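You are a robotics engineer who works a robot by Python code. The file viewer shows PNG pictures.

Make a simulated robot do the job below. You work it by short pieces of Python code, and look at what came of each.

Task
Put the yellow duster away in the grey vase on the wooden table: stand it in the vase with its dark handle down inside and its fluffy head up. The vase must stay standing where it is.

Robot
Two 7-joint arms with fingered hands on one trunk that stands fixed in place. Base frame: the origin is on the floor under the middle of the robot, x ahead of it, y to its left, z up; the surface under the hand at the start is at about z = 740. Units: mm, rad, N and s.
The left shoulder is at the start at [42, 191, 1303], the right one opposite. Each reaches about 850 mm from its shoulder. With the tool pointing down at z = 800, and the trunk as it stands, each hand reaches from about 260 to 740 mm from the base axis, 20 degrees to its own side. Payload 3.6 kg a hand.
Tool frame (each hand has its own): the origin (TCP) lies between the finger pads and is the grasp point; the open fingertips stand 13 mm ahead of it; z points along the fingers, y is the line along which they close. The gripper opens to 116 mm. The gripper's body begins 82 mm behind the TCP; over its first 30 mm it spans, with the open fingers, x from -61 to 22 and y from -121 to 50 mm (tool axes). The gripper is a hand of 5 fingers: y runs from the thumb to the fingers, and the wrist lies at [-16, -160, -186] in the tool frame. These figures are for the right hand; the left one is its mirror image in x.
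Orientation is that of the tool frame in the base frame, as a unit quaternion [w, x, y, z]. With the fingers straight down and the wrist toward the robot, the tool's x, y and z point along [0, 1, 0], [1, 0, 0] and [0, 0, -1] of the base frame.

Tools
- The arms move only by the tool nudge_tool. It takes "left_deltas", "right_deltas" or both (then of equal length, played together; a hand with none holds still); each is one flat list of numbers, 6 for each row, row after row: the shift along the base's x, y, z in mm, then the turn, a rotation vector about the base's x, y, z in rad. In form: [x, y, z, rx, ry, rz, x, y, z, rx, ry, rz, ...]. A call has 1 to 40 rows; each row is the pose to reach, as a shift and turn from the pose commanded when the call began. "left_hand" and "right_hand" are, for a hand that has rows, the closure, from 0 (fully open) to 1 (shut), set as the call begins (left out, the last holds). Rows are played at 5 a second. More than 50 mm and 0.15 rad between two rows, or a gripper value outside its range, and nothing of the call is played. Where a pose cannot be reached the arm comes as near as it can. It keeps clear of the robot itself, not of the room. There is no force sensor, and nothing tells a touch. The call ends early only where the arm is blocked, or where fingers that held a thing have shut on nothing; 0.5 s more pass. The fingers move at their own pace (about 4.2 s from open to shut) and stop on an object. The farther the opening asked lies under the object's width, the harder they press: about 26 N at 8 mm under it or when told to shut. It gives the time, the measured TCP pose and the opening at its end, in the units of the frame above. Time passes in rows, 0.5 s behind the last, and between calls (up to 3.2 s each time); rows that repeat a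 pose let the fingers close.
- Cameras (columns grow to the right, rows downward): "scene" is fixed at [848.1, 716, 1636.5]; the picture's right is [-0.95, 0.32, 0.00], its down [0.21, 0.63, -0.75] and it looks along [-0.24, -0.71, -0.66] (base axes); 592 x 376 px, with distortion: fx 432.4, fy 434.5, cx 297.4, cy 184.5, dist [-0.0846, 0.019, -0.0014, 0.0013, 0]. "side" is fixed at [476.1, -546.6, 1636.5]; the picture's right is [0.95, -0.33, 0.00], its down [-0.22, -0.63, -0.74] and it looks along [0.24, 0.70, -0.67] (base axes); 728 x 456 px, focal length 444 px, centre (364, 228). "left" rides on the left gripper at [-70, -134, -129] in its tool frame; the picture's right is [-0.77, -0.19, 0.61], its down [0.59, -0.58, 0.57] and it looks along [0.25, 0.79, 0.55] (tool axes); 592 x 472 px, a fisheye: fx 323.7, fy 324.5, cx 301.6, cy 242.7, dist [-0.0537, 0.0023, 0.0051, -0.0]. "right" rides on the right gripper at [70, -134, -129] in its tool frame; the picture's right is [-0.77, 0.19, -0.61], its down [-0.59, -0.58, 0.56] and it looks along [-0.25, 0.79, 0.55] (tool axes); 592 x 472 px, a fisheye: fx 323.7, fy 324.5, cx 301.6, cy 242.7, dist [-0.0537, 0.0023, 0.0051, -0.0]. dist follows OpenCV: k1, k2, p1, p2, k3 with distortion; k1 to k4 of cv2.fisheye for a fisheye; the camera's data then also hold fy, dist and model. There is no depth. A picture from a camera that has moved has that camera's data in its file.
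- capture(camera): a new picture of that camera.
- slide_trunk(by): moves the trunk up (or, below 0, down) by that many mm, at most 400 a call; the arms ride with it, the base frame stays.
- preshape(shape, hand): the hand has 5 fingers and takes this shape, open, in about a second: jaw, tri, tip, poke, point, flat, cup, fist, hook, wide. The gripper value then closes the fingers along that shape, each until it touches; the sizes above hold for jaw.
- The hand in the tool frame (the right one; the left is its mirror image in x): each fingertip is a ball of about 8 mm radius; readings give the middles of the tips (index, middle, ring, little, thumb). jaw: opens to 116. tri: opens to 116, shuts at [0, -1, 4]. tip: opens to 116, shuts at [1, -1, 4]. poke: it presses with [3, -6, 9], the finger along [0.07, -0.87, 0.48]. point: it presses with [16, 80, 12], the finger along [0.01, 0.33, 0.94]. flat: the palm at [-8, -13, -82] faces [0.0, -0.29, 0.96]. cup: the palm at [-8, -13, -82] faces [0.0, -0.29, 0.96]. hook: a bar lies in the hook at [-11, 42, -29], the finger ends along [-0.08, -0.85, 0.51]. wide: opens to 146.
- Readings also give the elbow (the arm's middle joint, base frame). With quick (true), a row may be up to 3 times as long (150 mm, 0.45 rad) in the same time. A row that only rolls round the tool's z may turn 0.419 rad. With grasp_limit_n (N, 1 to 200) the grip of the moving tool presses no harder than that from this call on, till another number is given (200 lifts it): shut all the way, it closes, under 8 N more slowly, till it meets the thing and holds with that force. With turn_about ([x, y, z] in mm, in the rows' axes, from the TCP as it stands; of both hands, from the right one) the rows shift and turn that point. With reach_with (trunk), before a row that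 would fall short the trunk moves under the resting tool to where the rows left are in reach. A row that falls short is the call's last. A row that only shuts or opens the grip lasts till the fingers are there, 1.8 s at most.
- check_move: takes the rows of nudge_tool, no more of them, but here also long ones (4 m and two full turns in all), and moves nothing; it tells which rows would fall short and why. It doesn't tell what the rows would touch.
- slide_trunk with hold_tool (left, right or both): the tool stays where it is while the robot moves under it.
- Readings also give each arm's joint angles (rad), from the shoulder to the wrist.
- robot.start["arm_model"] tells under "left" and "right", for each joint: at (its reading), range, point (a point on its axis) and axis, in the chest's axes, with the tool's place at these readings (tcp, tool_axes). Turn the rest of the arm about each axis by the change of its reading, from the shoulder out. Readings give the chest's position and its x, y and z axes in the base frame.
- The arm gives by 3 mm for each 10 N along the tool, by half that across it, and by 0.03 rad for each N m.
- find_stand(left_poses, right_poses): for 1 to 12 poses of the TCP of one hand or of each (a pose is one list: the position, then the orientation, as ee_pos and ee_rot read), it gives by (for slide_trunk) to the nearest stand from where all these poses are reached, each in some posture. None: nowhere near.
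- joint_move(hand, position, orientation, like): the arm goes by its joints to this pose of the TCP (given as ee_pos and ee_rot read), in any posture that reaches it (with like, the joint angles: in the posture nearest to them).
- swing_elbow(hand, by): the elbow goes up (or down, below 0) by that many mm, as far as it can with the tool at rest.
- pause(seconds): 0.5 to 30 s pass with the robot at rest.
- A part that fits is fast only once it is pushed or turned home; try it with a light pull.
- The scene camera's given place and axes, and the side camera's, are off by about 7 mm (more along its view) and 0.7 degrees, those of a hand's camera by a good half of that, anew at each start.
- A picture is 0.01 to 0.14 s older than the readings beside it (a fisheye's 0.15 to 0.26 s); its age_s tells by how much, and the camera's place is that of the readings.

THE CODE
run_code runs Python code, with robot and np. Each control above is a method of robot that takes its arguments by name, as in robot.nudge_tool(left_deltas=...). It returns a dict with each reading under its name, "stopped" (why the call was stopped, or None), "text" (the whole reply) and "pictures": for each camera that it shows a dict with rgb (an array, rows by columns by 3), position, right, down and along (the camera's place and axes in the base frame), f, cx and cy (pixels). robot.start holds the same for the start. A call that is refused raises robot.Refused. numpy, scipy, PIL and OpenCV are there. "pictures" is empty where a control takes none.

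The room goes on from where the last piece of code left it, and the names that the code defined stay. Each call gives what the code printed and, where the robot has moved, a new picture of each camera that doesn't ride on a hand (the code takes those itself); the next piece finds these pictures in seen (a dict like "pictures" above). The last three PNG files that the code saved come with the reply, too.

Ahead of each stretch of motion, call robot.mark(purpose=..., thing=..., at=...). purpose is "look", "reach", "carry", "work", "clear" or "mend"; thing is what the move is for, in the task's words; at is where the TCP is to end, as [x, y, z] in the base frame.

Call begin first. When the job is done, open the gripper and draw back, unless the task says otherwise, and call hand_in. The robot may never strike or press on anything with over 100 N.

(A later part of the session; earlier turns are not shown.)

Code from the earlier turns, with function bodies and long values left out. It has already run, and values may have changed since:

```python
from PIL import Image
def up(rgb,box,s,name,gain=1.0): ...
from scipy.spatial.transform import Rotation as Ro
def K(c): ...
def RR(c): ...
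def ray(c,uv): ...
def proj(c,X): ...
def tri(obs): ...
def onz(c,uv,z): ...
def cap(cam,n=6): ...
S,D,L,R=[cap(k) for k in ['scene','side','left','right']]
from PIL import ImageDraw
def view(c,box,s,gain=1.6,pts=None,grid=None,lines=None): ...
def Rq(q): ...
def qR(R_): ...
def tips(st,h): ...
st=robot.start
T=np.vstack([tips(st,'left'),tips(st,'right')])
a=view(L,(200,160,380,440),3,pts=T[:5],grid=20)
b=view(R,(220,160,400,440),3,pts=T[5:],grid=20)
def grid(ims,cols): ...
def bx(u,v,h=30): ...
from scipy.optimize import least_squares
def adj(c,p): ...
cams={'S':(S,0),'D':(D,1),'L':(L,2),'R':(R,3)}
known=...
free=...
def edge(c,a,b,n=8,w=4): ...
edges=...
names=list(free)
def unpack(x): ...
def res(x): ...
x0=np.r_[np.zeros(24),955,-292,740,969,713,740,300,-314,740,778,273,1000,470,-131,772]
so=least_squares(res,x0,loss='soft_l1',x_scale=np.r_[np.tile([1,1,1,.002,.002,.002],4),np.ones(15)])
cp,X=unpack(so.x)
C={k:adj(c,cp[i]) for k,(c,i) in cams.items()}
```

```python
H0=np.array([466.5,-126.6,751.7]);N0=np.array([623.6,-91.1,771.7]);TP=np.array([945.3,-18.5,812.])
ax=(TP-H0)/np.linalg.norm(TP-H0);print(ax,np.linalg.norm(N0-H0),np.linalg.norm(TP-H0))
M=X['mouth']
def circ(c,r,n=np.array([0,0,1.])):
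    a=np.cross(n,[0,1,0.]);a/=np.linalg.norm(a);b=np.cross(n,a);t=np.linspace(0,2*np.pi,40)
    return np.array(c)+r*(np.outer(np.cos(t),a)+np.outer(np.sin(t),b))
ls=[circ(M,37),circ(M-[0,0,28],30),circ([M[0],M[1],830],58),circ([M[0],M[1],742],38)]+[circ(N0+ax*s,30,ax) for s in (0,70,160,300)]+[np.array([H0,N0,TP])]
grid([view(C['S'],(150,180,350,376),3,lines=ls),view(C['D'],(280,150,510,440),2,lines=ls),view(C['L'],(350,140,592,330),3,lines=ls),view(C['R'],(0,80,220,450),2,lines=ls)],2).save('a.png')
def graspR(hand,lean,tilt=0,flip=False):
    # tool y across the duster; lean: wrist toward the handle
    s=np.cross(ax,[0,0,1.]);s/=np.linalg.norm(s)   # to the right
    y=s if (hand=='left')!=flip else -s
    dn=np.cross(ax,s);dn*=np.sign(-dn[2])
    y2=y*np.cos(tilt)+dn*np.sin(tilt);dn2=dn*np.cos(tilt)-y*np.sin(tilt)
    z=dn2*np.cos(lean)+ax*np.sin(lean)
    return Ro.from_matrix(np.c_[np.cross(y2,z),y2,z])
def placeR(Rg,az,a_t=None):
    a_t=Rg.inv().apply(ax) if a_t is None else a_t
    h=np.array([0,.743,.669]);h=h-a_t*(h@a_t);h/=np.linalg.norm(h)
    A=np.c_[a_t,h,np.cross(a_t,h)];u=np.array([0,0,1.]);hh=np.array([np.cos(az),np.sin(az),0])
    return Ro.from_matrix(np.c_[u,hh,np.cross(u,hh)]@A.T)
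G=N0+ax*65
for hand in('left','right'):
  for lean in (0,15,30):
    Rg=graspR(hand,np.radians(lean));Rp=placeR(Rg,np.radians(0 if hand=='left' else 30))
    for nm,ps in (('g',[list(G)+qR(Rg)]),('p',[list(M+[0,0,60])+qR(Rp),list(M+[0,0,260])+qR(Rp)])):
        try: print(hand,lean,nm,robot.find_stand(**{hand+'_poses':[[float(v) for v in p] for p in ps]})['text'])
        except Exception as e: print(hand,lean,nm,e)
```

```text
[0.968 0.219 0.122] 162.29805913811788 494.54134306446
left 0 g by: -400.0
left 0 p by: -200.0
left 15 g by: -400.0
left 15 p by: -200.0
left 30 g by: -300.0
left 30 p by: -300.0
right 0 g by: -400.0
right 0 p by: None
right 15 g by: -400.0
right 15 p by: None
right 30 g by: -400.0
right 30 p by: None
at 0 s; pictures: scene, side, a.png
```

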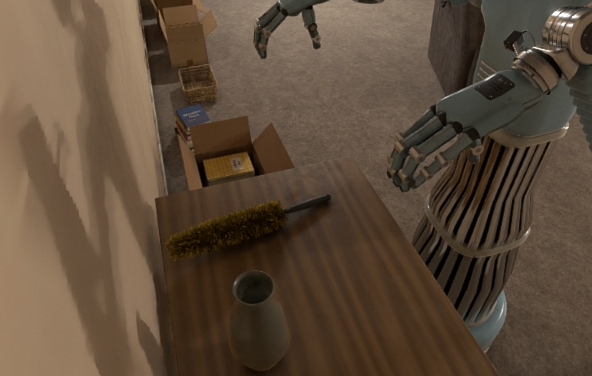

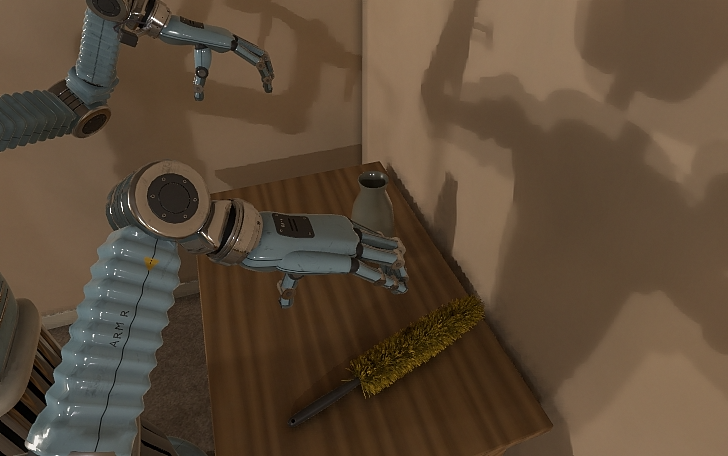

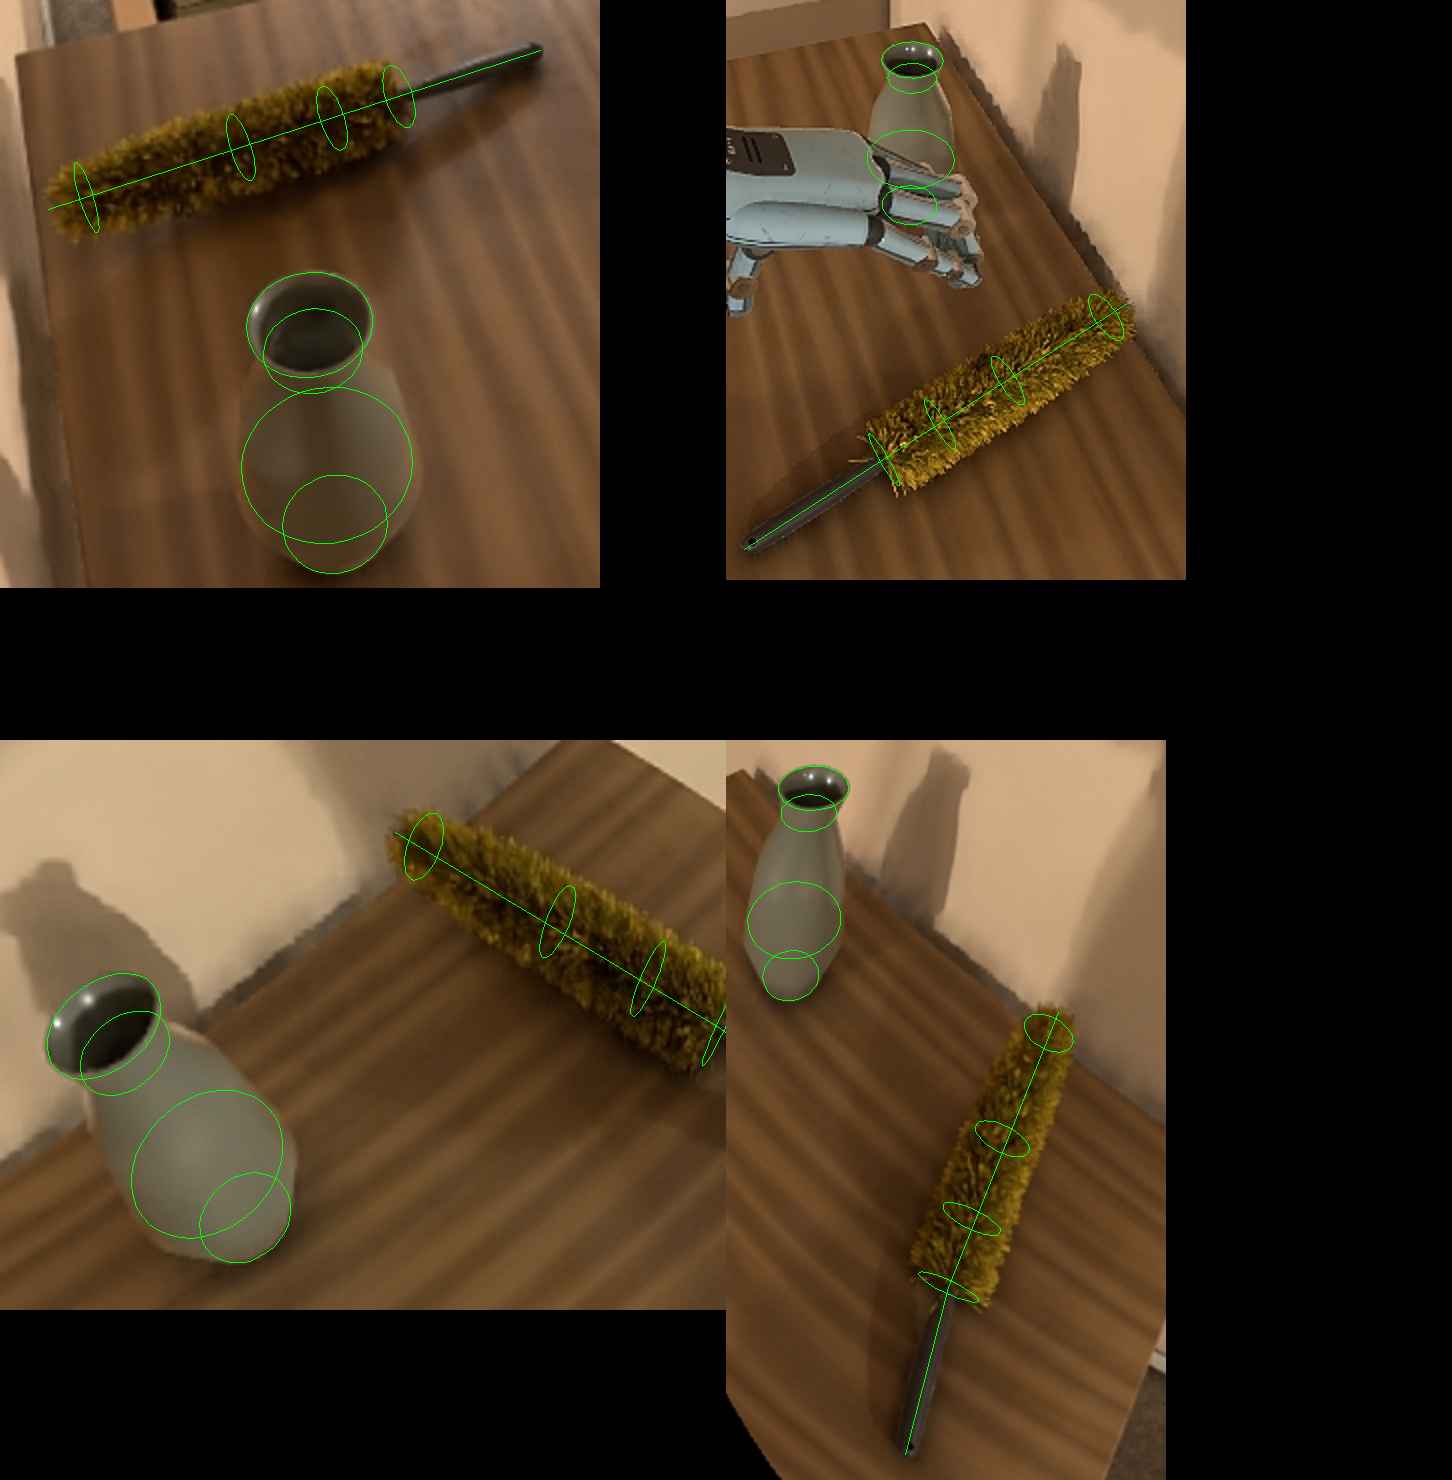

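```python
import time
AM=robot.start['arm_model']
def fk(hand,q,cpos,cax):
    m=AM[hand];Rm=np.eye(3);t=np.zeros(3);pts=[];axs=[]
    for i in range(7):
        p=np.array(m['point'][i]);a=np.array(m['axis'][i]);a=a/np.linalg.norm(a)
        pts.append(Rm@p+t);axs.append(Rm@a)
        Ri=Ro.from_rotvec(a*(q[i]-m['at'][i])).as_matrix()
        t=t+Rm@(p-Ri@p);Rm=Rm@Ri
    Cm=np.array(cax).T
    return Cm@(Rm@m['tcp']+t)+cpos,Cm@Rm@np.array(m['tool_axes']).T,np.array(pts)@Cm.T+cpos,np.array(axs)@Cm.T
print(fk('left',st['left_joint angles'],np.array(st['chest position']),st['chest axes'])[:3])
def stand(ps,hand='left'):
    return robot.find_stand(**{hand+'_poses':[[float(v) for v in p] for p in ps]})
Rg=graspR('left',0);Rp=placeR(Rg,0)
t0=time.time();o=stand([list(M+[0,0,60])+qR(Rp)]);print(o.keys(),time.time()-t0)
for z in (1300,1100,900):
    row=[]
    for x in range(800,1001,20):
        row.append((x,stand([[x,191,z]+qR(Rp)]).get('by')))
    print(z,row,time.time()-t0)
```

```text
(array([ 507.389,  333.035, 1240.377]), array([[-0.001,  1.   ,  0.002],
       [ 1.   ,  0.001, -0.   ],
       [-0.   ,  0.002, -1.   ]]), array([[  29.644,  126.008, 1299.645],
       [  41.537,  192.912, 1302.952],
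       [  81.972,  268.479, 1265.282],
       [ 197.179,  443.645, 1197.56 ],
       [ 259.211,  427.316, 1269.82 ],
       [ 346.97 ,  349.022, 1426.453],
       [ 387.852,  349.052, 1389.765]]))
dict_keys(['stopped', 'text', 'by', 'pictures']) 0.2178184986114502
1300 [(800, 0.0), (820, 0.0), (840, 0.0), (860, -100.0), (880, None), (900, None), (920, None), (940, None), (960, None), (980, None), (1000, None)] 1.46409010887146
1100 [(800, -200.0), (820, -300.0), (840, -300.0), (860, -300.0), (880, -300.0), (900, -400.0), (920, -400.0), (940, None), (960, None), (980, None), (1000, None)] 2.693693161010742
900 [(800, -300.0), (820, -300.0), (840, -400.0), (860, -400.0), (880, -400.0), (900, -400.0), (920, -400.0), (940, -400.0), (960, -400.0), (980, None), (1000, None)] 3.975599527359009
at 0 s; pictures: scene, side
```

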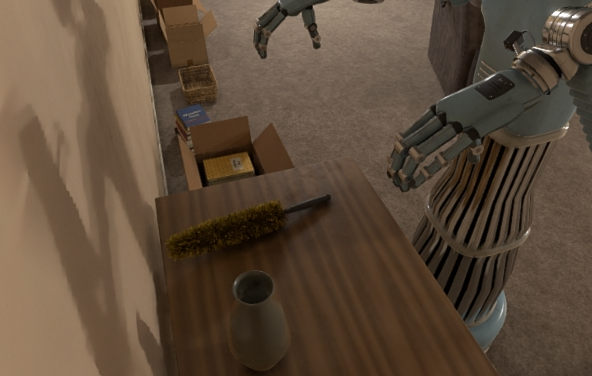

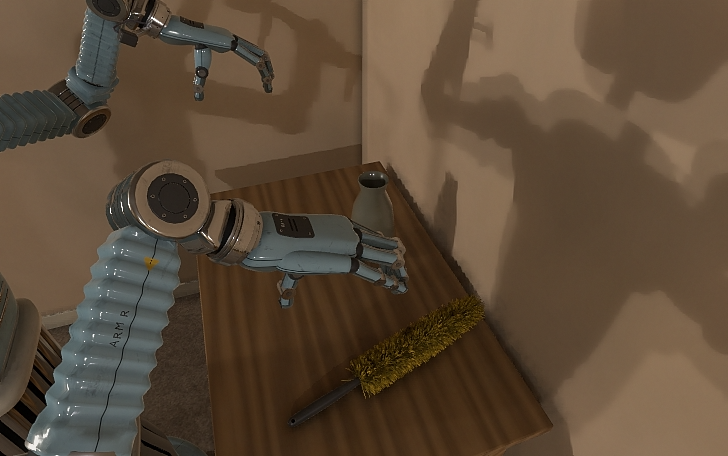

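```python
from scipy.spatial.transform import Slerp
for lean in (10,15,20,25):
  for az in (-25,-10,10):
    Rg=graspR('left',np.radians(lean));Rp=placeR(Rg,np.radians(az))
    print(lean,az,stand([list(G)+qR(Rg),list(M+[0,0,45])+qR(Rp),list(M+[0,0,265])+qR(Rp)])['by'],end=' | ')
print()
def track(hand,q,poses,cpos,cax,k=0.03):
    rg=np.array(AM[hand]['range']);q=np.array(q,float);q0=q.copy();out=[]
    for p,R_ in poses:
        for it in range(25):
            t,Rm,pts,axs=fk(hand,q,cpos,cax)
            e=np.r_[(p-t)/300,Ro.from_matrix(R_.as_matrix()@Rm.T).as_rotvec()]
            J=np.vstack([np.cross(axs,t-pts).T/300,axs.T])
            Jp=J.T@np.linalg.inv(J@J.T+1e-3*np.eye(6))
            dq=Jp@e
            if it<3:dq+=(np.eye(7)-Jp@J)@(k*(rg.mean(1)-q))
            q=np.clip(q+dq,rg[:,0],rg[:,1])
        out.append((q.copy(),np.linalg.norm(e),pts[3],pts[5]))
    return out
def seg(p0,R0,p1,R1,n):
    sl=Slerp([0,1],Ro.concatenate([R0,R1]));return [(p0+(p1-p0)*s,sl(s)) for s in np.linspace(0,1,n+1)[1:]]
cpos=np.array([40,0,1000.]);cax=Ro.from_rotvec([0,.15,0]).as_matrix().T
p0=np.array(st['left_ee_pos'])-[0,0,300];R0=Rq(st['left_ee_rot'])
for lean,az in((20,-25),(20,10)):
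    Rg=graspR('left',np.radians(lean));Rp=placeR(Rg,np.radians(az))
    path=seg(p0,R0,G,Rg,12)+seg(G,Rg,M+[0,0,265],Rp,24)+seg(M+[0,0,265],Rp,M+[0,0,50],Rp,6)
    print(lean,az)
    for o in track('left',st['left_joint angles'],path,cpos,cax)[2::3]:print(o[0].round(2),round(o[1],3),o[2].round(),o[3].round())
print(track('right',st['right_joint angles'],seg(np.array(st['right_ee_pos'])-[0,0,300],Rq(st['right_ee_rot']),np.array(st['right_ee_pos']),Rq(st['right_ee_rot']),10),cpos,cax)[-1])
```

```text
10 -25 -300.0 | 10 -10 -300.0 | 10 10 -300.0 | 15 -25 -300.0 | 15 -10 -300.0 | 15 10 -300.0 | 20 -25 -300.0 | 20 -10 -300.0 | 20 10 -300.0 | 25 -25 -300.0 | 25 -10 -300.0 | 25 10 -300.0 | 
20 -25
[ 0.72  1.01  0.03  2.15  0.97 -1.54  0.33] 0.0 [236. 432. 883.] [ 389.  281. 1077.]
[ 0.86  0.9  -0.29  2.02  0.92 -1.29  0.11] 0.0 [277. 396. 877.] [ 443.  215. 1031.]
[ 1.03  0.72 -0.55  1.73  0.97 -1.07 -0.25] 0.0 [324. 337. 878.] [508. 144. 990.]
[ 1.22  0.46 -0.68  1.25  1.18 -0.92 -0.82] 0.0 [366. 245. 891.] [583.  64. 953.]
[ 1.22  0.58 -0.63  1.42  1.08 -0.96 -0.79] 0.0 [362. 281. 905.] [ 563.   96. 1000.]
[ 1.23  0.7  -0.6   1.54  1.03 -0.95 -0.81] 0.0 [356. 312. 925.] [ 547.  128. 1041.]
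[ 1.25  0.81 -0.57  1.6   1.01 -0.92 -0.87] 0.0 [348. 341. 947.] [ 535.  162. 1077.]
[ 1.28  0.92 -0.54  1.61  1.01 -0.85 -0.97] 0.0 [337. 364. 969.] [ 527.  196. 1108.]
[ 1.31  1.   -0.53  1.58  1.04 -0.75 -1.1 ] 0.0 [326. 382. 990.] [ 525.  231. 1136.]
[ 1.34  1.07 -0.52  1.5   1.12 -0.63 -1.29] 0.0 [ 317.  394. 1008.] [ 528.  269. 1161.]
[ 1.39  1.1  -0.49  1.36  1.28 -0.52 -1.61] 0.0 [ 315.  396. 1023.] [ 538.  308. 1185.]
[ 1.44  1.01 -0.33  1.13  1.51 -0.52 -2.13] 0.0 [ 331.  377. 1027.] [ 554.  349. 1209.]
[ 1.13  0.95 -0.21  1.32  1.46 -0.41 -2.18] 0.0 [313. 389. 947.] [ 554.  349. 1101.]
[ 0.9   0.79 -0.07  1.36  1.58 -0.37 -2.51] 0.0 [294. 372. 870.] [554. 349. 994.]
20 10
[ 0.72  1.01  0.03  2.15  0.97 -1.54  0.33] 0.0 [236. 432. 883.] [ 389.  281. 1077.]
[ 0.86  0.9  -0.29  2.02  0.92 -1.29  0.11] 0.0 [277. 396. 877.] [ 443.  215. 1031.]
[ 1.03  0.72 -0.55  1.73  0.97 -1.07 -0.25] 0.0 [324. 337. 878.] [508. 144. 990.]
[ 1.22  0.46 -0.68  1.25  1.18 -0.92 -0.82] 0.0 [366. 245. 891.] [583.  64. 953.]
[ 1.25  0.57 -0.67  1.43  0.99 -1.01 -0.67] 0.0 [367. 274. 913.] [ 559.   79. 1008.]
[ 1.31  0.67 -0.67  1.55  0.86 -1.09 -0.6 ] 0.0 [367. 296. 940.] [ 539.   93. 1055.]
[ 1.37  0.75 -0.67  1.61  0.74 -1.15 -0.58] 0.0 [366. 312. 967.] [ 524.  106. 1094.]
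[ 1.42  0.82 -0.67  1.63  0.64 -1.18 -0.61] 0.0 [362. 325. 991.] [ 515.  119. 1126.]
[ 1.47  0.87 -0.67  1.62  0.52 -1.18 -0.66] 0.0 [ 358.  334. 1011.] [ 514.  135. 1152.]
[ 1.51  0.91 -0.67  1.56  0.4  -1.13 -0.73] 0.0 [ 355.  340. 1027.] [ 520.  153. 1173.]
[ 1.55  0.93 -0.67  1.46  0.26 -1.03 -0.8 ] 0.0 [ 353.  342. 1039.] [ 534.  176. 1191.]
[ 1.59  0.92 -0.66  1.3   0.1  -0.87 -0.84] 0.0 [ 354.  338. 1051.] [ 556.  204. 1209.]
[ 1.33  0.91 -0.62  1.47 -0.13 -0.88 -0.67] 0.0 [343. 358. 980.] [ 556.  204. 1101.]
[ 1.1   0.83 -0.59  1.51 -0.4  -0.83 -0.5 ] 0.0 [326. 358. 911.] [556. 204. 994.]
(array([ 1.901,  0.978, -0.425,  1.42 ,  1.054, -2.007,  0.585]), np.float64(0.0012284894167173027), array([ 331.201, -331.476, 1140.255]), array([ 408.223, -205.008, 1389.023]))
at 0 s; pictures: scene, side
```

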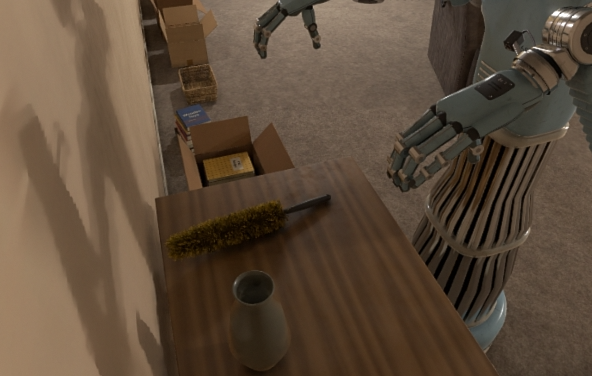

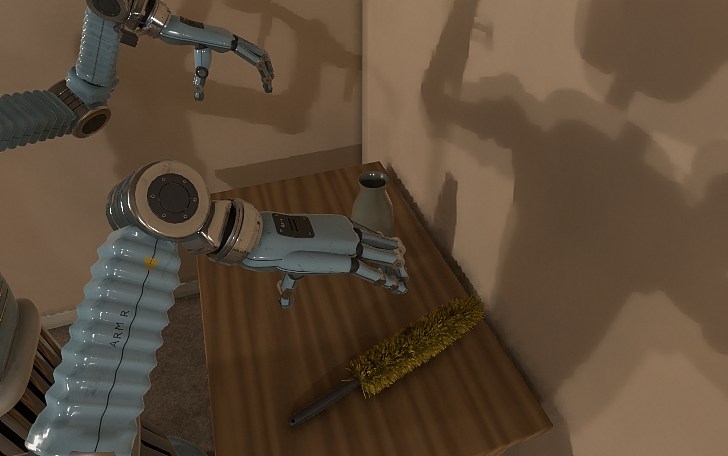

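```python
robot.mark(purpose='reach',thing='yellow duster',at=[float(v) for v in G])
st=robot.slide_trunk(by=-300,hold_tool='right');print(st['text'])
```

```text
clock: 4.8
left_ee_pos: [508.6, 331.3, 939.9]
left_ee_rot: [0.001, 0.708, 0.707, 0.001]
left_grip_width: 115.9
left_shape: jaw
left_fingertips: [[-9.5, 66.1, 4.0], [10.1, 66.2, 4.6], [27.3, 66.2, -0.1], [44.3, 65.4, -20.1], [-0.5, -67.2, 4.1]]
left_joint angles: [0.518, 1.244, 0.541, 2.258, 1.197, -1.714, 0.581]
left_elbow: [202.1, 482.5, 916.3]
right_ee_pos: [566.2, -188.6, 1203.9]
right_ee_rot: [0.0, 0.706, 0.708, 0.0]
right_grip_width: 116.0
right_shape: jaw
right_fingertips: [[8.3, 66.4, 5.1], [-9.8, 66.0, 4.9], [-27.7, 65.9, 0.0], [-44.0, 66.5, -20.5], [0.0, -66.9, 4.2]]
right_joint angles: [2.082, 1.15, -0.527, 1.581, 1.253, -2.019, 0.73]
right_elbow: [348.5, -360.4, 1149.1]
trunk travel left (down, up): [-193.0, 570.0]
chest position: [83.4, 0.1, 1003.1]
chest axes: [[0.9604, 0.0, -0.2788], [0.0, 1.0, -0.0001], [0.2788, 0.0001, 0.9604]]
at 5 s; pictures: scene, side
```

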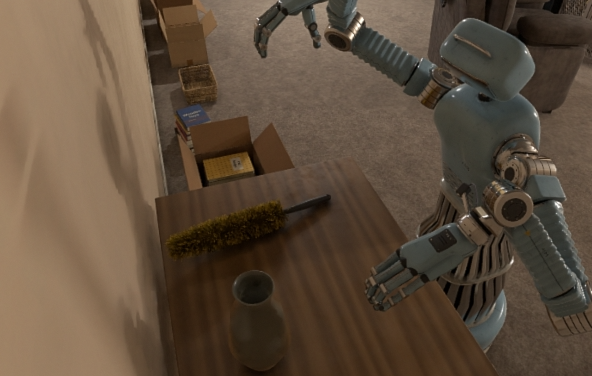

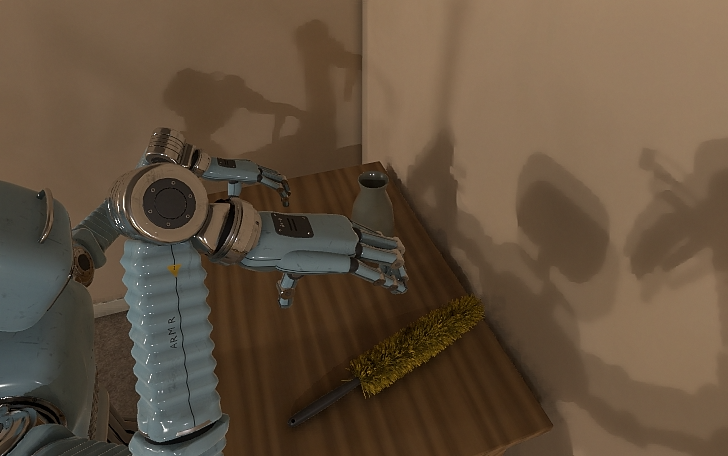

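```python
CI={'scene':0,'side':1,'left':2,'right':3}
def capc(k,n=4): return adj(cap(k,n),cp[CI[k]])
L1=capc('left');S1=capc('scene')
view(L1,(0,0,592,472),2,lines=ls).save('a.png')
view(S1,(330,220,460,330),6,pts=tips(st,'left')).save('b.png')
Rg=graspR('left',np.radians(13));Rp=placeR(Rg,np.radians(10))
G=N0+ax*72+Rg.apply([0,0,2])
p0=np.array(st['left_ee_pos']);R0=Rq(st['left_ee_rot'])
def bez(Pts,s):
    Q=np.array(Pts,float)
    while len(Q)>1:Q=Q[:-1]*(1-s)+Q[1:]*s
    return Q[0]
sm=lambda s:(lambda t:t*t*(3-2*t))(np.clip(s,0,1))
def rows(path,p0,R0): return [float(v) for p,R_ in path for v in np.r_[p-p0,(R_*R0.inv()).as_rotvec()]]
sl=Slerp([0,1],Ro.concatenate([R0,Rg]));zg=Rg.apply([0,0,1])
n=24
path=[(bez([p0,p0+[40,-200,10],G-zg*190,G-zg*120,G],sm(s)),sl(sm(s/0.72))) for s in np.linspace(0,1,n+1)[1:]]
rw=np.array(rows(path,p0,R0)).reshape(-1,6)
print(np.linalg.norm(np.diff(rw[:,:3],axis=0),axis=1).max(),np.linalg.norm(np.diff(rw[:,3:],axis=0),axis=1).max())
ft=np.array(st['left_fingertips'])
for p,R_ in path[8:]:
    t=R_.apply(ft)+p;print(p.round(),np.linalg.norm(np.cross(t-N0,ax),axis=1).round(),t[:,2].min().round())
print(robot.check_move(left_deltas=rows(path,p0,R0))['text'])
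full=path[1::2]+seg(G,Rg,M+[0,0,270],Rp,14)+seg(M+[0,0,270],Rp,M+[0,0,45],Rp,5)
print(robot.check_move(left_deltas=rows(full,p0,R0))['text'])
cpos=np.array(st['chest position']);cax=st['chest axes']
for o in track('left',st['left_joint angles'],full,cpos,cax)[::2]:print(o[0].round(2),round(o[1],3),o[2].round(),o[3].round())
```

```text
40.48140724020777 0.12001585945776955
[573.  92. 943.] [211. 219. 231. 253. 296.] 935.0
[587.  56. 940.] [185. 191. 201. 224. 266.] 932.0
[600.  23. 934.] [165. 169. 178. 201. 237.] 927.0
[612.  -6. 927.] [149. 153. 161. 184. 211.] 920.0
[624. -29. 917.] [137. 140. 148. 171. 187.] 911.0
[635. -48. 905.] [127. 130. 137. 160. 164.] 899.0
[646. -61. 891.] [117. 120. 127. 149. 144.] 885.0
[655. -70. 875.] [106. 109. 117. 138. 124.] 868.0
[663. -75. 859.] [ 95.  99. 105. 125. 107.] 852.0
[670. -77. 842.] [ 85.  88.  94. 112.  92.] 835.0
[677. -78. 825.] [ 77.  79.  84. 100.  81.] 818.0
[683. -77. 810.] [70. 72. 76. 89. 73.] 803.0
[687. -77. 797.] [67. 68. 70. 81. 69.] 790.0
[691. -76. 787.] [66. 66. 68. 75. 67.] 780.0
[693. -75. 781.] [66. 66. 67. 72. 67.] 774.0
[694. -75. 779.] [67. 66. 66. 71. 67.] 772.0
every row is in reach
left fingertips at the last pose, as now bent (base frame): [[701.0, -141.0, 771.0], [718.0, -137.0, 777.0], [733.0, -134.0, 788.0], [741.0, -132.0, 812.0], [679.0, -10.0, 775.0]]
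every row is in reach
left fingertips at the last pose, as now bent (base frame): [[845.0, 251.0, 1030.0], [842.0, 248.0, 1048.0], [838.0, 240.0, 1064.0], [826.0, 220.0, 1076.0], [729.0, 317.0, 1038.0]]
[ 0.54  1.26  0.5   2.27  1.21 -1.67  0.58] 0.0 [203. 483. 923.] [ 351.  338. 1125.]
[ 0.86  1.33  0.06  2.3   1.25 -1.46  0.56] 0.0 [252. 471. 962.] [ 380.  268. 1123.]
[ 1.31  1.05 -0.45  2.11  1.18 -1.33  0.28] 0.0 [358. 394. 965.] [ 453.  166. 1115.]
[ 1.43  0.77 -0.63  1.75  1.24 -1.18 -0.23] 0.0 [408. 312. 949.] [ 539.   92. 1083.]
[ 1.4   0.62 -0.67  1.51  1.25 -1.09 -0.54] 0.0 [413. 275. 919.] [ 588.   68. 1022.]
[ 1.32  0.56 -0.67  1.39  1.23 -1.02 -0.67] 0.0 [407. 263. 891.] [608.  70. 968.]
[ 1.33  0.61 -0.65  1.48  1.12 -1.06 -0.61] 0.0 [406. 277. 900.] [596.  80. 994.]
[ 1.4   0.73 -0.63  1.63  0.98 -1.16 -0.51] 0.0 [407. 305. 934.] [ 568.   97. 1056.]
[ 1.47  0.83 -0.62  1.72  0.86 -1.25 -0.48] 0.0 [405. 325. 969.] [ 545.  112. 1106.]
[ 1.55  0.91 -0.62  1.75  0.76 -1.31 -0.52] 0.0 [400. 339. 999.] [ 530.  126. 1147.]
[ 1.61  0.98 -0.62  1.74  0.64 -1.31 -0.59] 0.0 [ 394.  350. 1024.] [ 524.  143. 1179.]
[ 1.66  1.02 -0.62  1.68  0.5  -1.26 -0.69] 0.0 [ 388.  358. 1042.] [ 527.  163. 1205.]
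[ 1.7   1.05 -0.63  1.57  0.35 -1.15 -0.79] 0.0 [ 384.  361. 1055.] [ 542.  189. 1226.]
[ 1.61  1.07 -0.61  1.59  0.19 -1.06 -0.75] 0.0 [ 378.  373. 1033.] [ 553.  204. 1191.]
[ 1.38  1.06 -0.59  1.71  0.01 -1.05 -0.6 ] 0.0 [365. 388. 979.] [ 553.  204. 1101.]
[ 1.17  1.   -0.58  1.75 -0.21 -1.   -0.47] 0.0 [349. 390. 923.] [ 553.  204. 1011.]
at 5 s; pictures: scene, side, a.png, b.png
```

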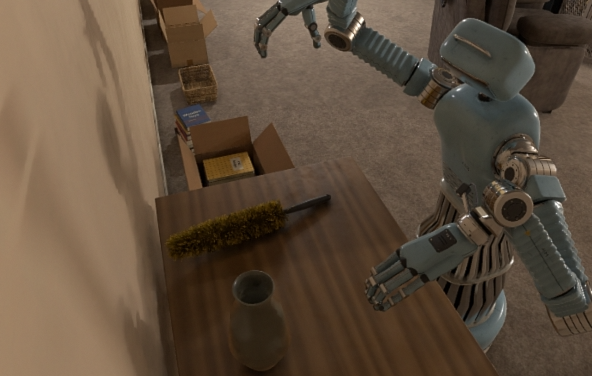

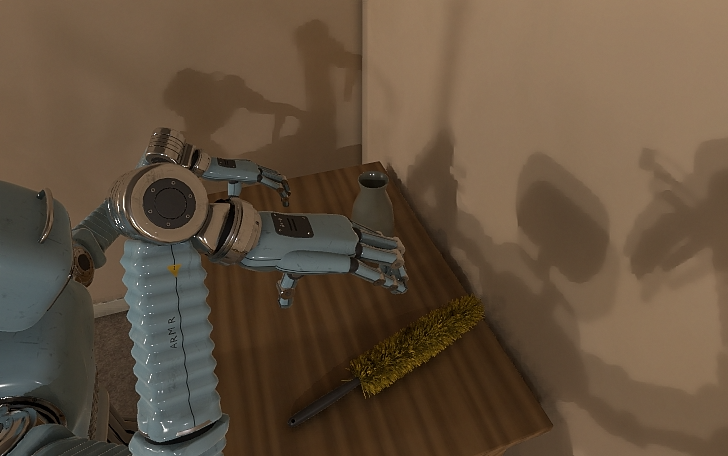

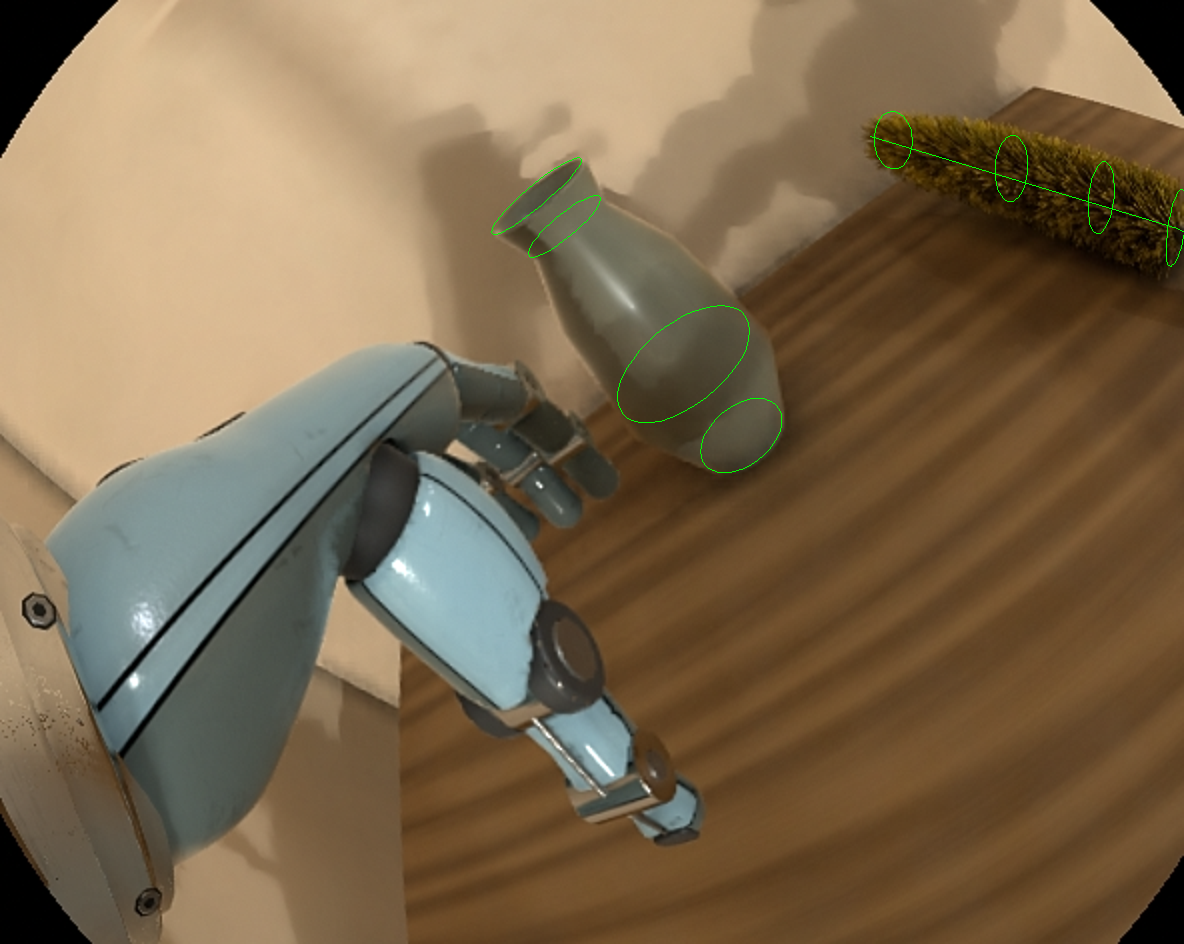

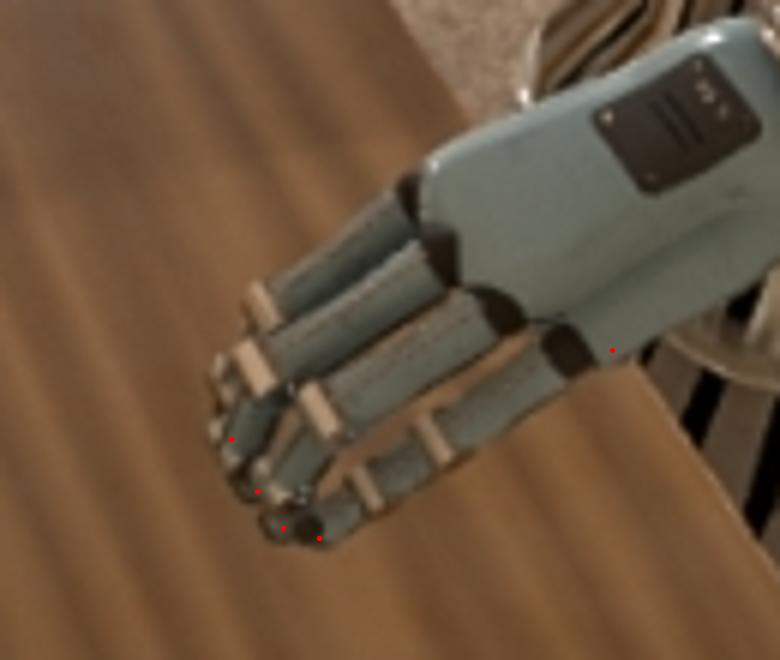

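```python
robot.mark(purpose='reach',thing='yellow duster',at=[float(v) for v in G])
st=robot.nudge_tool(left_deltas=rows(path,p0,R0),left_hand=0.12);print(st['text'])
print(G,qR(Rg))
L1=capc('left');S1=capc('scene');D1=capc('side');R1=capc('right')
view(L1,(0,0,592,472),2,lines=ls[4:]).save('a.png')
grid([view(S1,(200,140,360,270),4,pts=tips(st,'left')),view(D1,(300,290,460,430),4,pts=tips(st,'left')),view(R1,(40,240,200,400),4,pts=tips(st,'left'))],2).save('b.png')
```

```text
clock: 10.1
left_ee_pos: [693.2, -76.1, 776.9]
left_ee_rot: [-0.022, 0.979, 0.11, 0.172]
left_grip_width: 101.9
left_shape: jaw
left_fingertips: [[-8.7, 58.6, 3.9], [9.2, 58.6, 4.4], [27.8, 59.9, -0.1], [44.2, 62.5, -16.7], [0.4, -59.7, 3.8]]
left_joint angles: [1.307, 0.539, -0.656, 1.374, 1.21, -1.019, -0.691]
left_elbow: [402.8, 258.0, 882.0]
right_ee_pos: [567.8, -188.8, 1203.2]
right_ee_rot: [-0.001, 0.706, 0.708, -0.001]
right_grip_width: 116.0
right_shape: jaw
right_fingertips: [[8.3, 66.4, 5.1], [-9.8, 66.0, 4.9], [-27.7, 65.9, 0.0], [-44.0, 66.5, -20.5], [0.0, -66.9, 4.2]]
right_joint angles: [2.08, 1.15, -0.527, 1.581, 1.253, -2.018, 0.731]
right_elbow: [348.5, -360.4, 1149.1]
left joints allow a turn about the tool's z of: [0.524, -2.269]
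trunk travel left (down, up): [-193.0, 570.0]
chest position: [83.7, -0.1, 1003.1]
chest axes: [[0.9602, 0.0, -0.2792], [0.0, 1.0, 0.0001], [0.2792, -0.0001, 0.9602]]
[693.976 -75.211 778.6  ] [-0.019243090387603672, 0.9787389774135061, 0.10911311907473122, 0.17260951540886266]
at 10 s; pictures: scene, side, a.png, b.png
```

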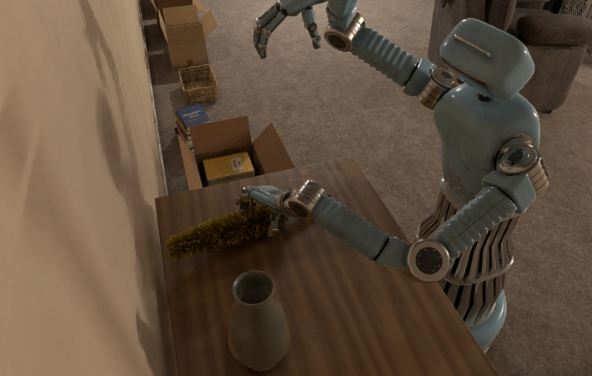

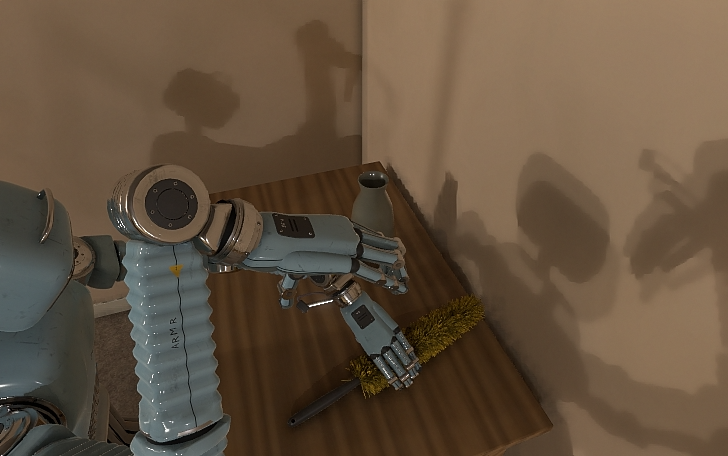

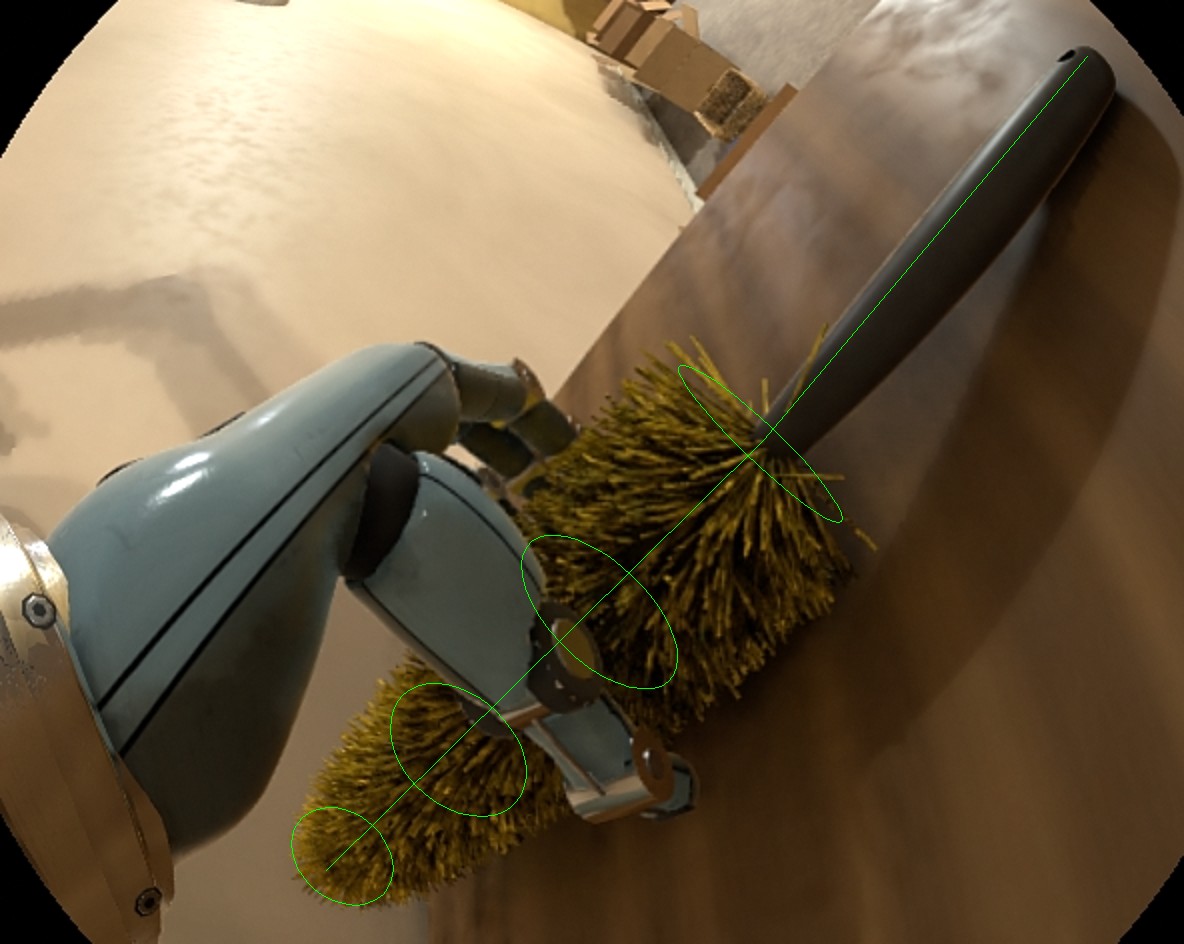

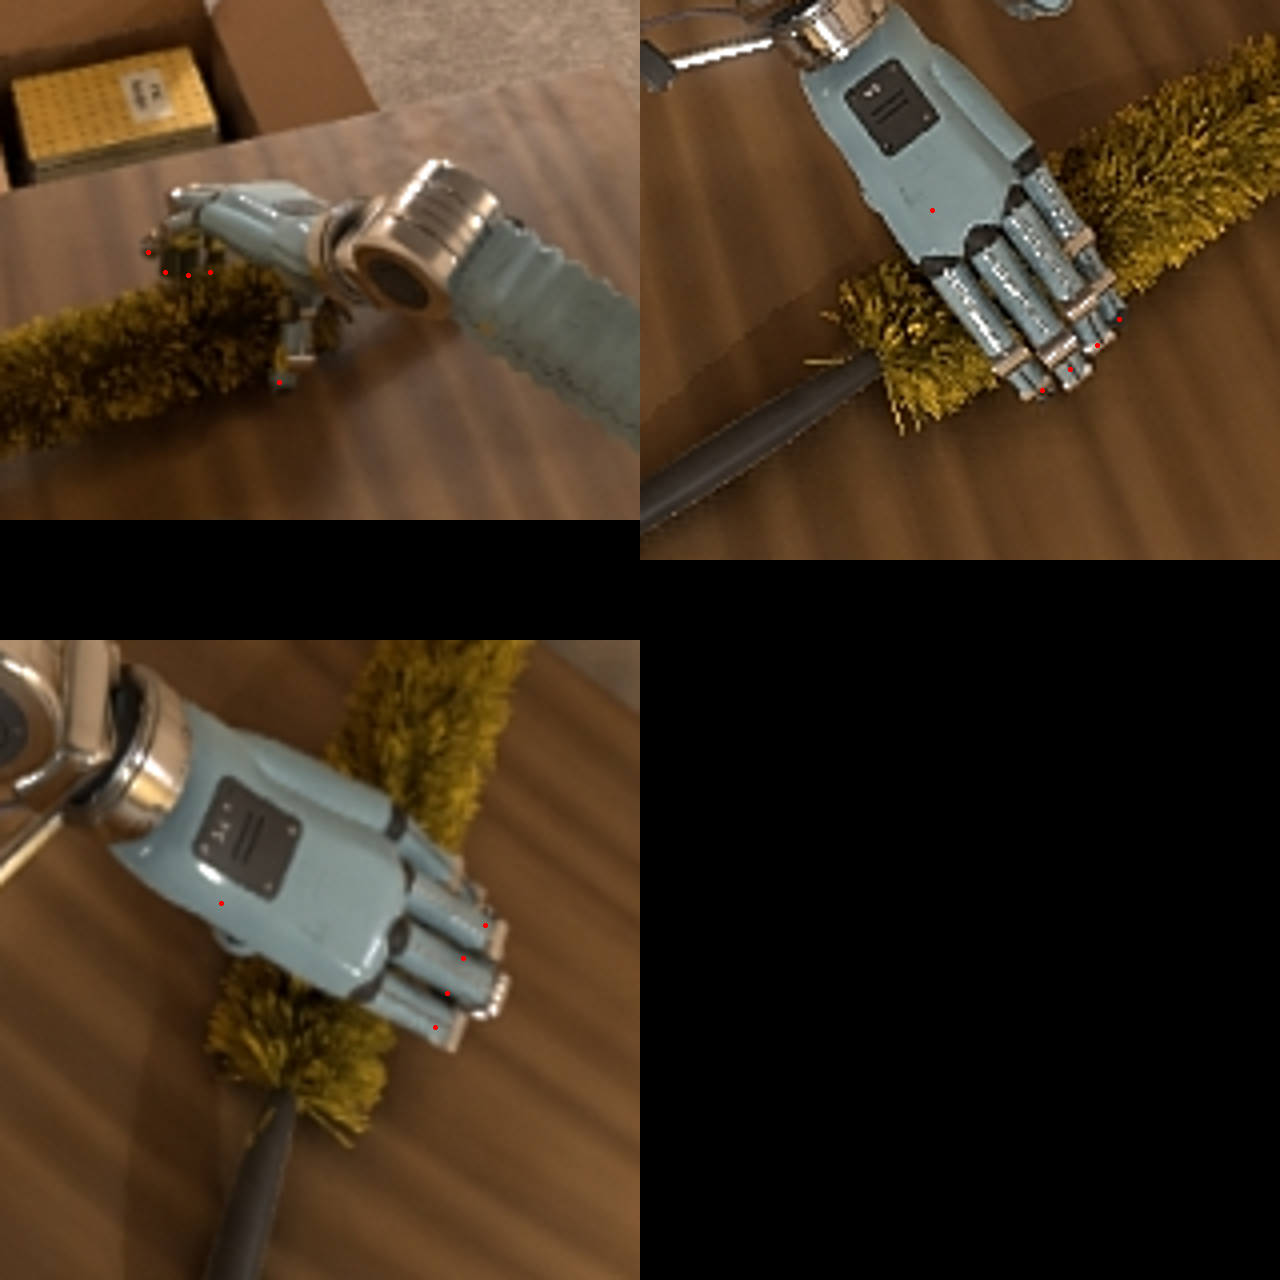

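```python
st=robot.nudge_tool(left_deltas=[0]*6,left_hand=1.0);print(st['text'])
L2=capc('left')
view(L2,(0,0,592,472),2,lines=ls[4:],pts=tips(st,'left')).save('a.png')
```

```text
clock: 12.0
left_ee_pos: [693.2, -76.0, 777.2]
left_ee_rot: [-0.022, 0.979, 0.109, 0.173]
left_grip_width: 82.7
left_shape: jaw
left_fingertips: [[-9.3, 41.4, 4.7], [9.6, 42.9, 5.1], [26.4, 40.1, -1.5], [44.4, 39.2, -16.5], [0.0, -43.8, 5.7]]
left_joint angles: [1.307, 0.541, -0.656, 1.375, 1.21, -1.019, -0.689]
left_elbow: [402.8, 258.0, 882.0]
right_ee_pos: [567.7, -188.8, 1203.2]
right_ee_rot: [-0.001, 0.706, 0.708, -0.001]
right_grip_width: 116.0
right_shape: jaw
right_fingertips: [[8.3, 66.4, 5.1], [-9.8, 66.0, 4.9], [-27.7, 65.9, 0.0], [-44.0, 66.5, -20.5], [0.0, -66.9, 4.2]]
right_joint angles: [2.08, 1.15, -0.527, 1.583, 1.253, -2.018, 0.731]
right_elbow: [348.5, -360.4, 1149.1]
left joints allow a turn about the tool's z of: [0.524, -2.269]
trunk travel left (down, up): [-193.0, 570.0]
chest position: [83.7, -0.1, 1003.1]
chest axes: [[0.9603, 0.0001, -0.2791], [0.0, 1.0, 0.0001], [0.2791, -0.0001, 0.9603]]
at 12 s; pictures: scene, side, a.png
```

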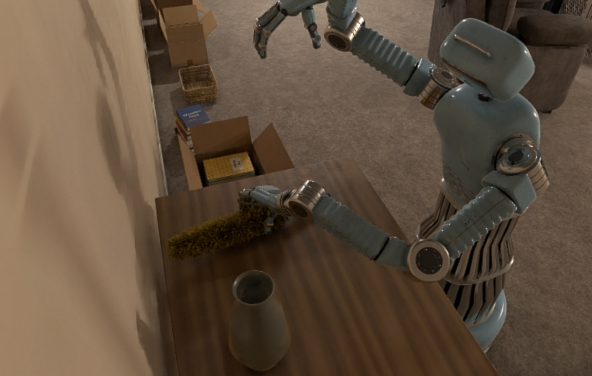

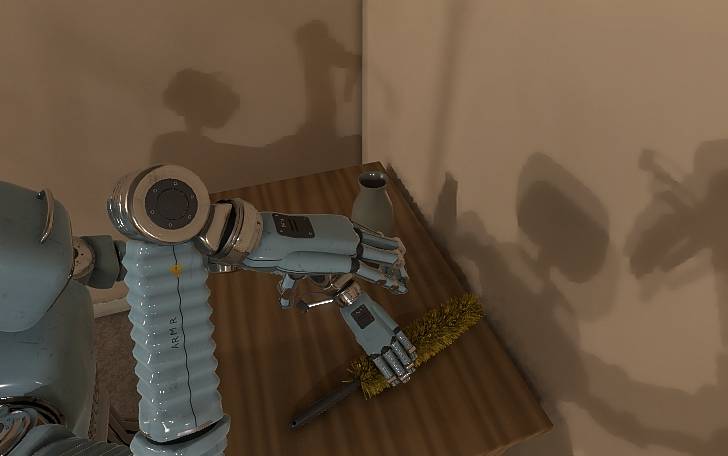

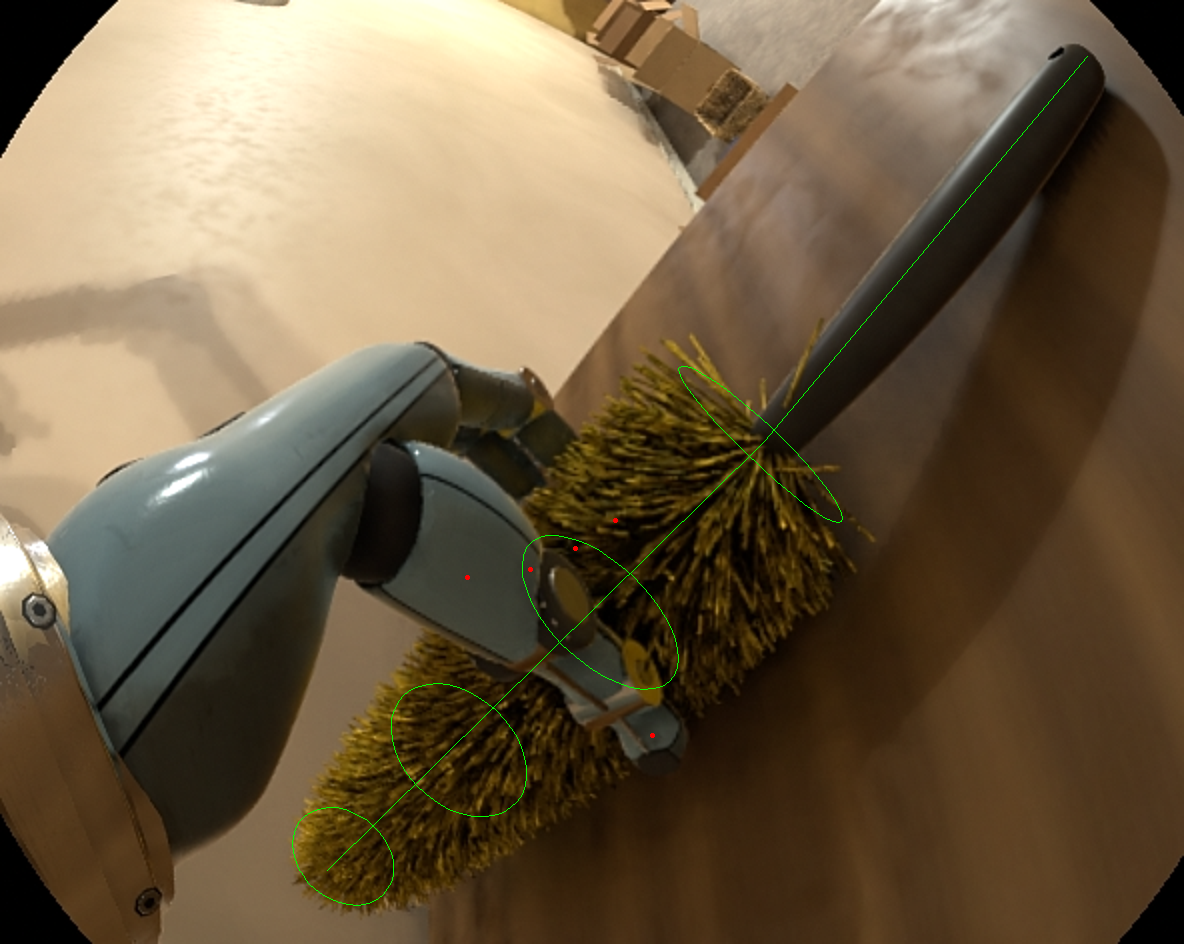

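```python
pc,Rc=G.copy(),Rg   # commanded pose
E=M+[0,0,234+35]
slc=Slerp([0,1],Ro.concatenate([Rg,Rp]))
p1=G+[-3,8,90];R1_=slc(0.08)
path=[(G+(p1-G)*s,slc(0.08*s*s)) for s in (0.07,0.22,0.45,0.72,1.0)]
robot.mark(purpose='carry',thing='yellow duster',at=[float(v) for v in M+[0,0,55]])
st=robot.nudge_tool(left_deltas=rows(path,pc,Rc));pc,Rc=path[-1]
def show(st): print('\n'.join(l for l in st['text'].split('\n') if not l.startswith('right')),st['stopped'])
show(st)
Rm=Rq([-0.022,0.979,0.109,0.173]);pm=np.array([693.2,-76.0,777.2])
tl=[Rm.inv().apply(l_-pm) for l_ in ls[4:]]
def W(st,Xs): return Rq(st['left_ee_rot']).apply(Xs)+st['left_ee_pos']
L2=capc('left')
view(L2,(0,0,592,472),2,lines=[W(st,t) for t in tl],pts=tips(st,'left')).save('a.png')
```

```text
clock: 13.4
left_ee_pos: [690.8, -68.3, 866.9]
left_ee_rot: [-0.056, 0.964, 0.133, 0.221]
left_grip_width: 82.6
left_shape: jaw
left_fingertips: [[-8.4, 41.4, 5.2], [9.6, 42.9, 5.1], [26.4, 40.1, -1.5], [44.4, 39.2, -16.5], [0.0, -43.8, 5.7]]
left_joint angles: [1.436, 0.607, -0.646, 1.524, 1.112, -1.157, -0.496]
left_elbow: [417.8, 266.2, 929.8]
left joints allow a turn about the tool's z of: [0.698, -2.269]
trunk travel left (down, up): [-193.0, 570.0]
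chest position: [83.5, -0.4, 1003.1]
chest axes: [[0.9603, 0.0, -0.2789], [0.0001, 1.0, 0.0004], [0.2789, -0.0004, 0.9603]] None
at 13 s; pictures: scene, side, a.png
```

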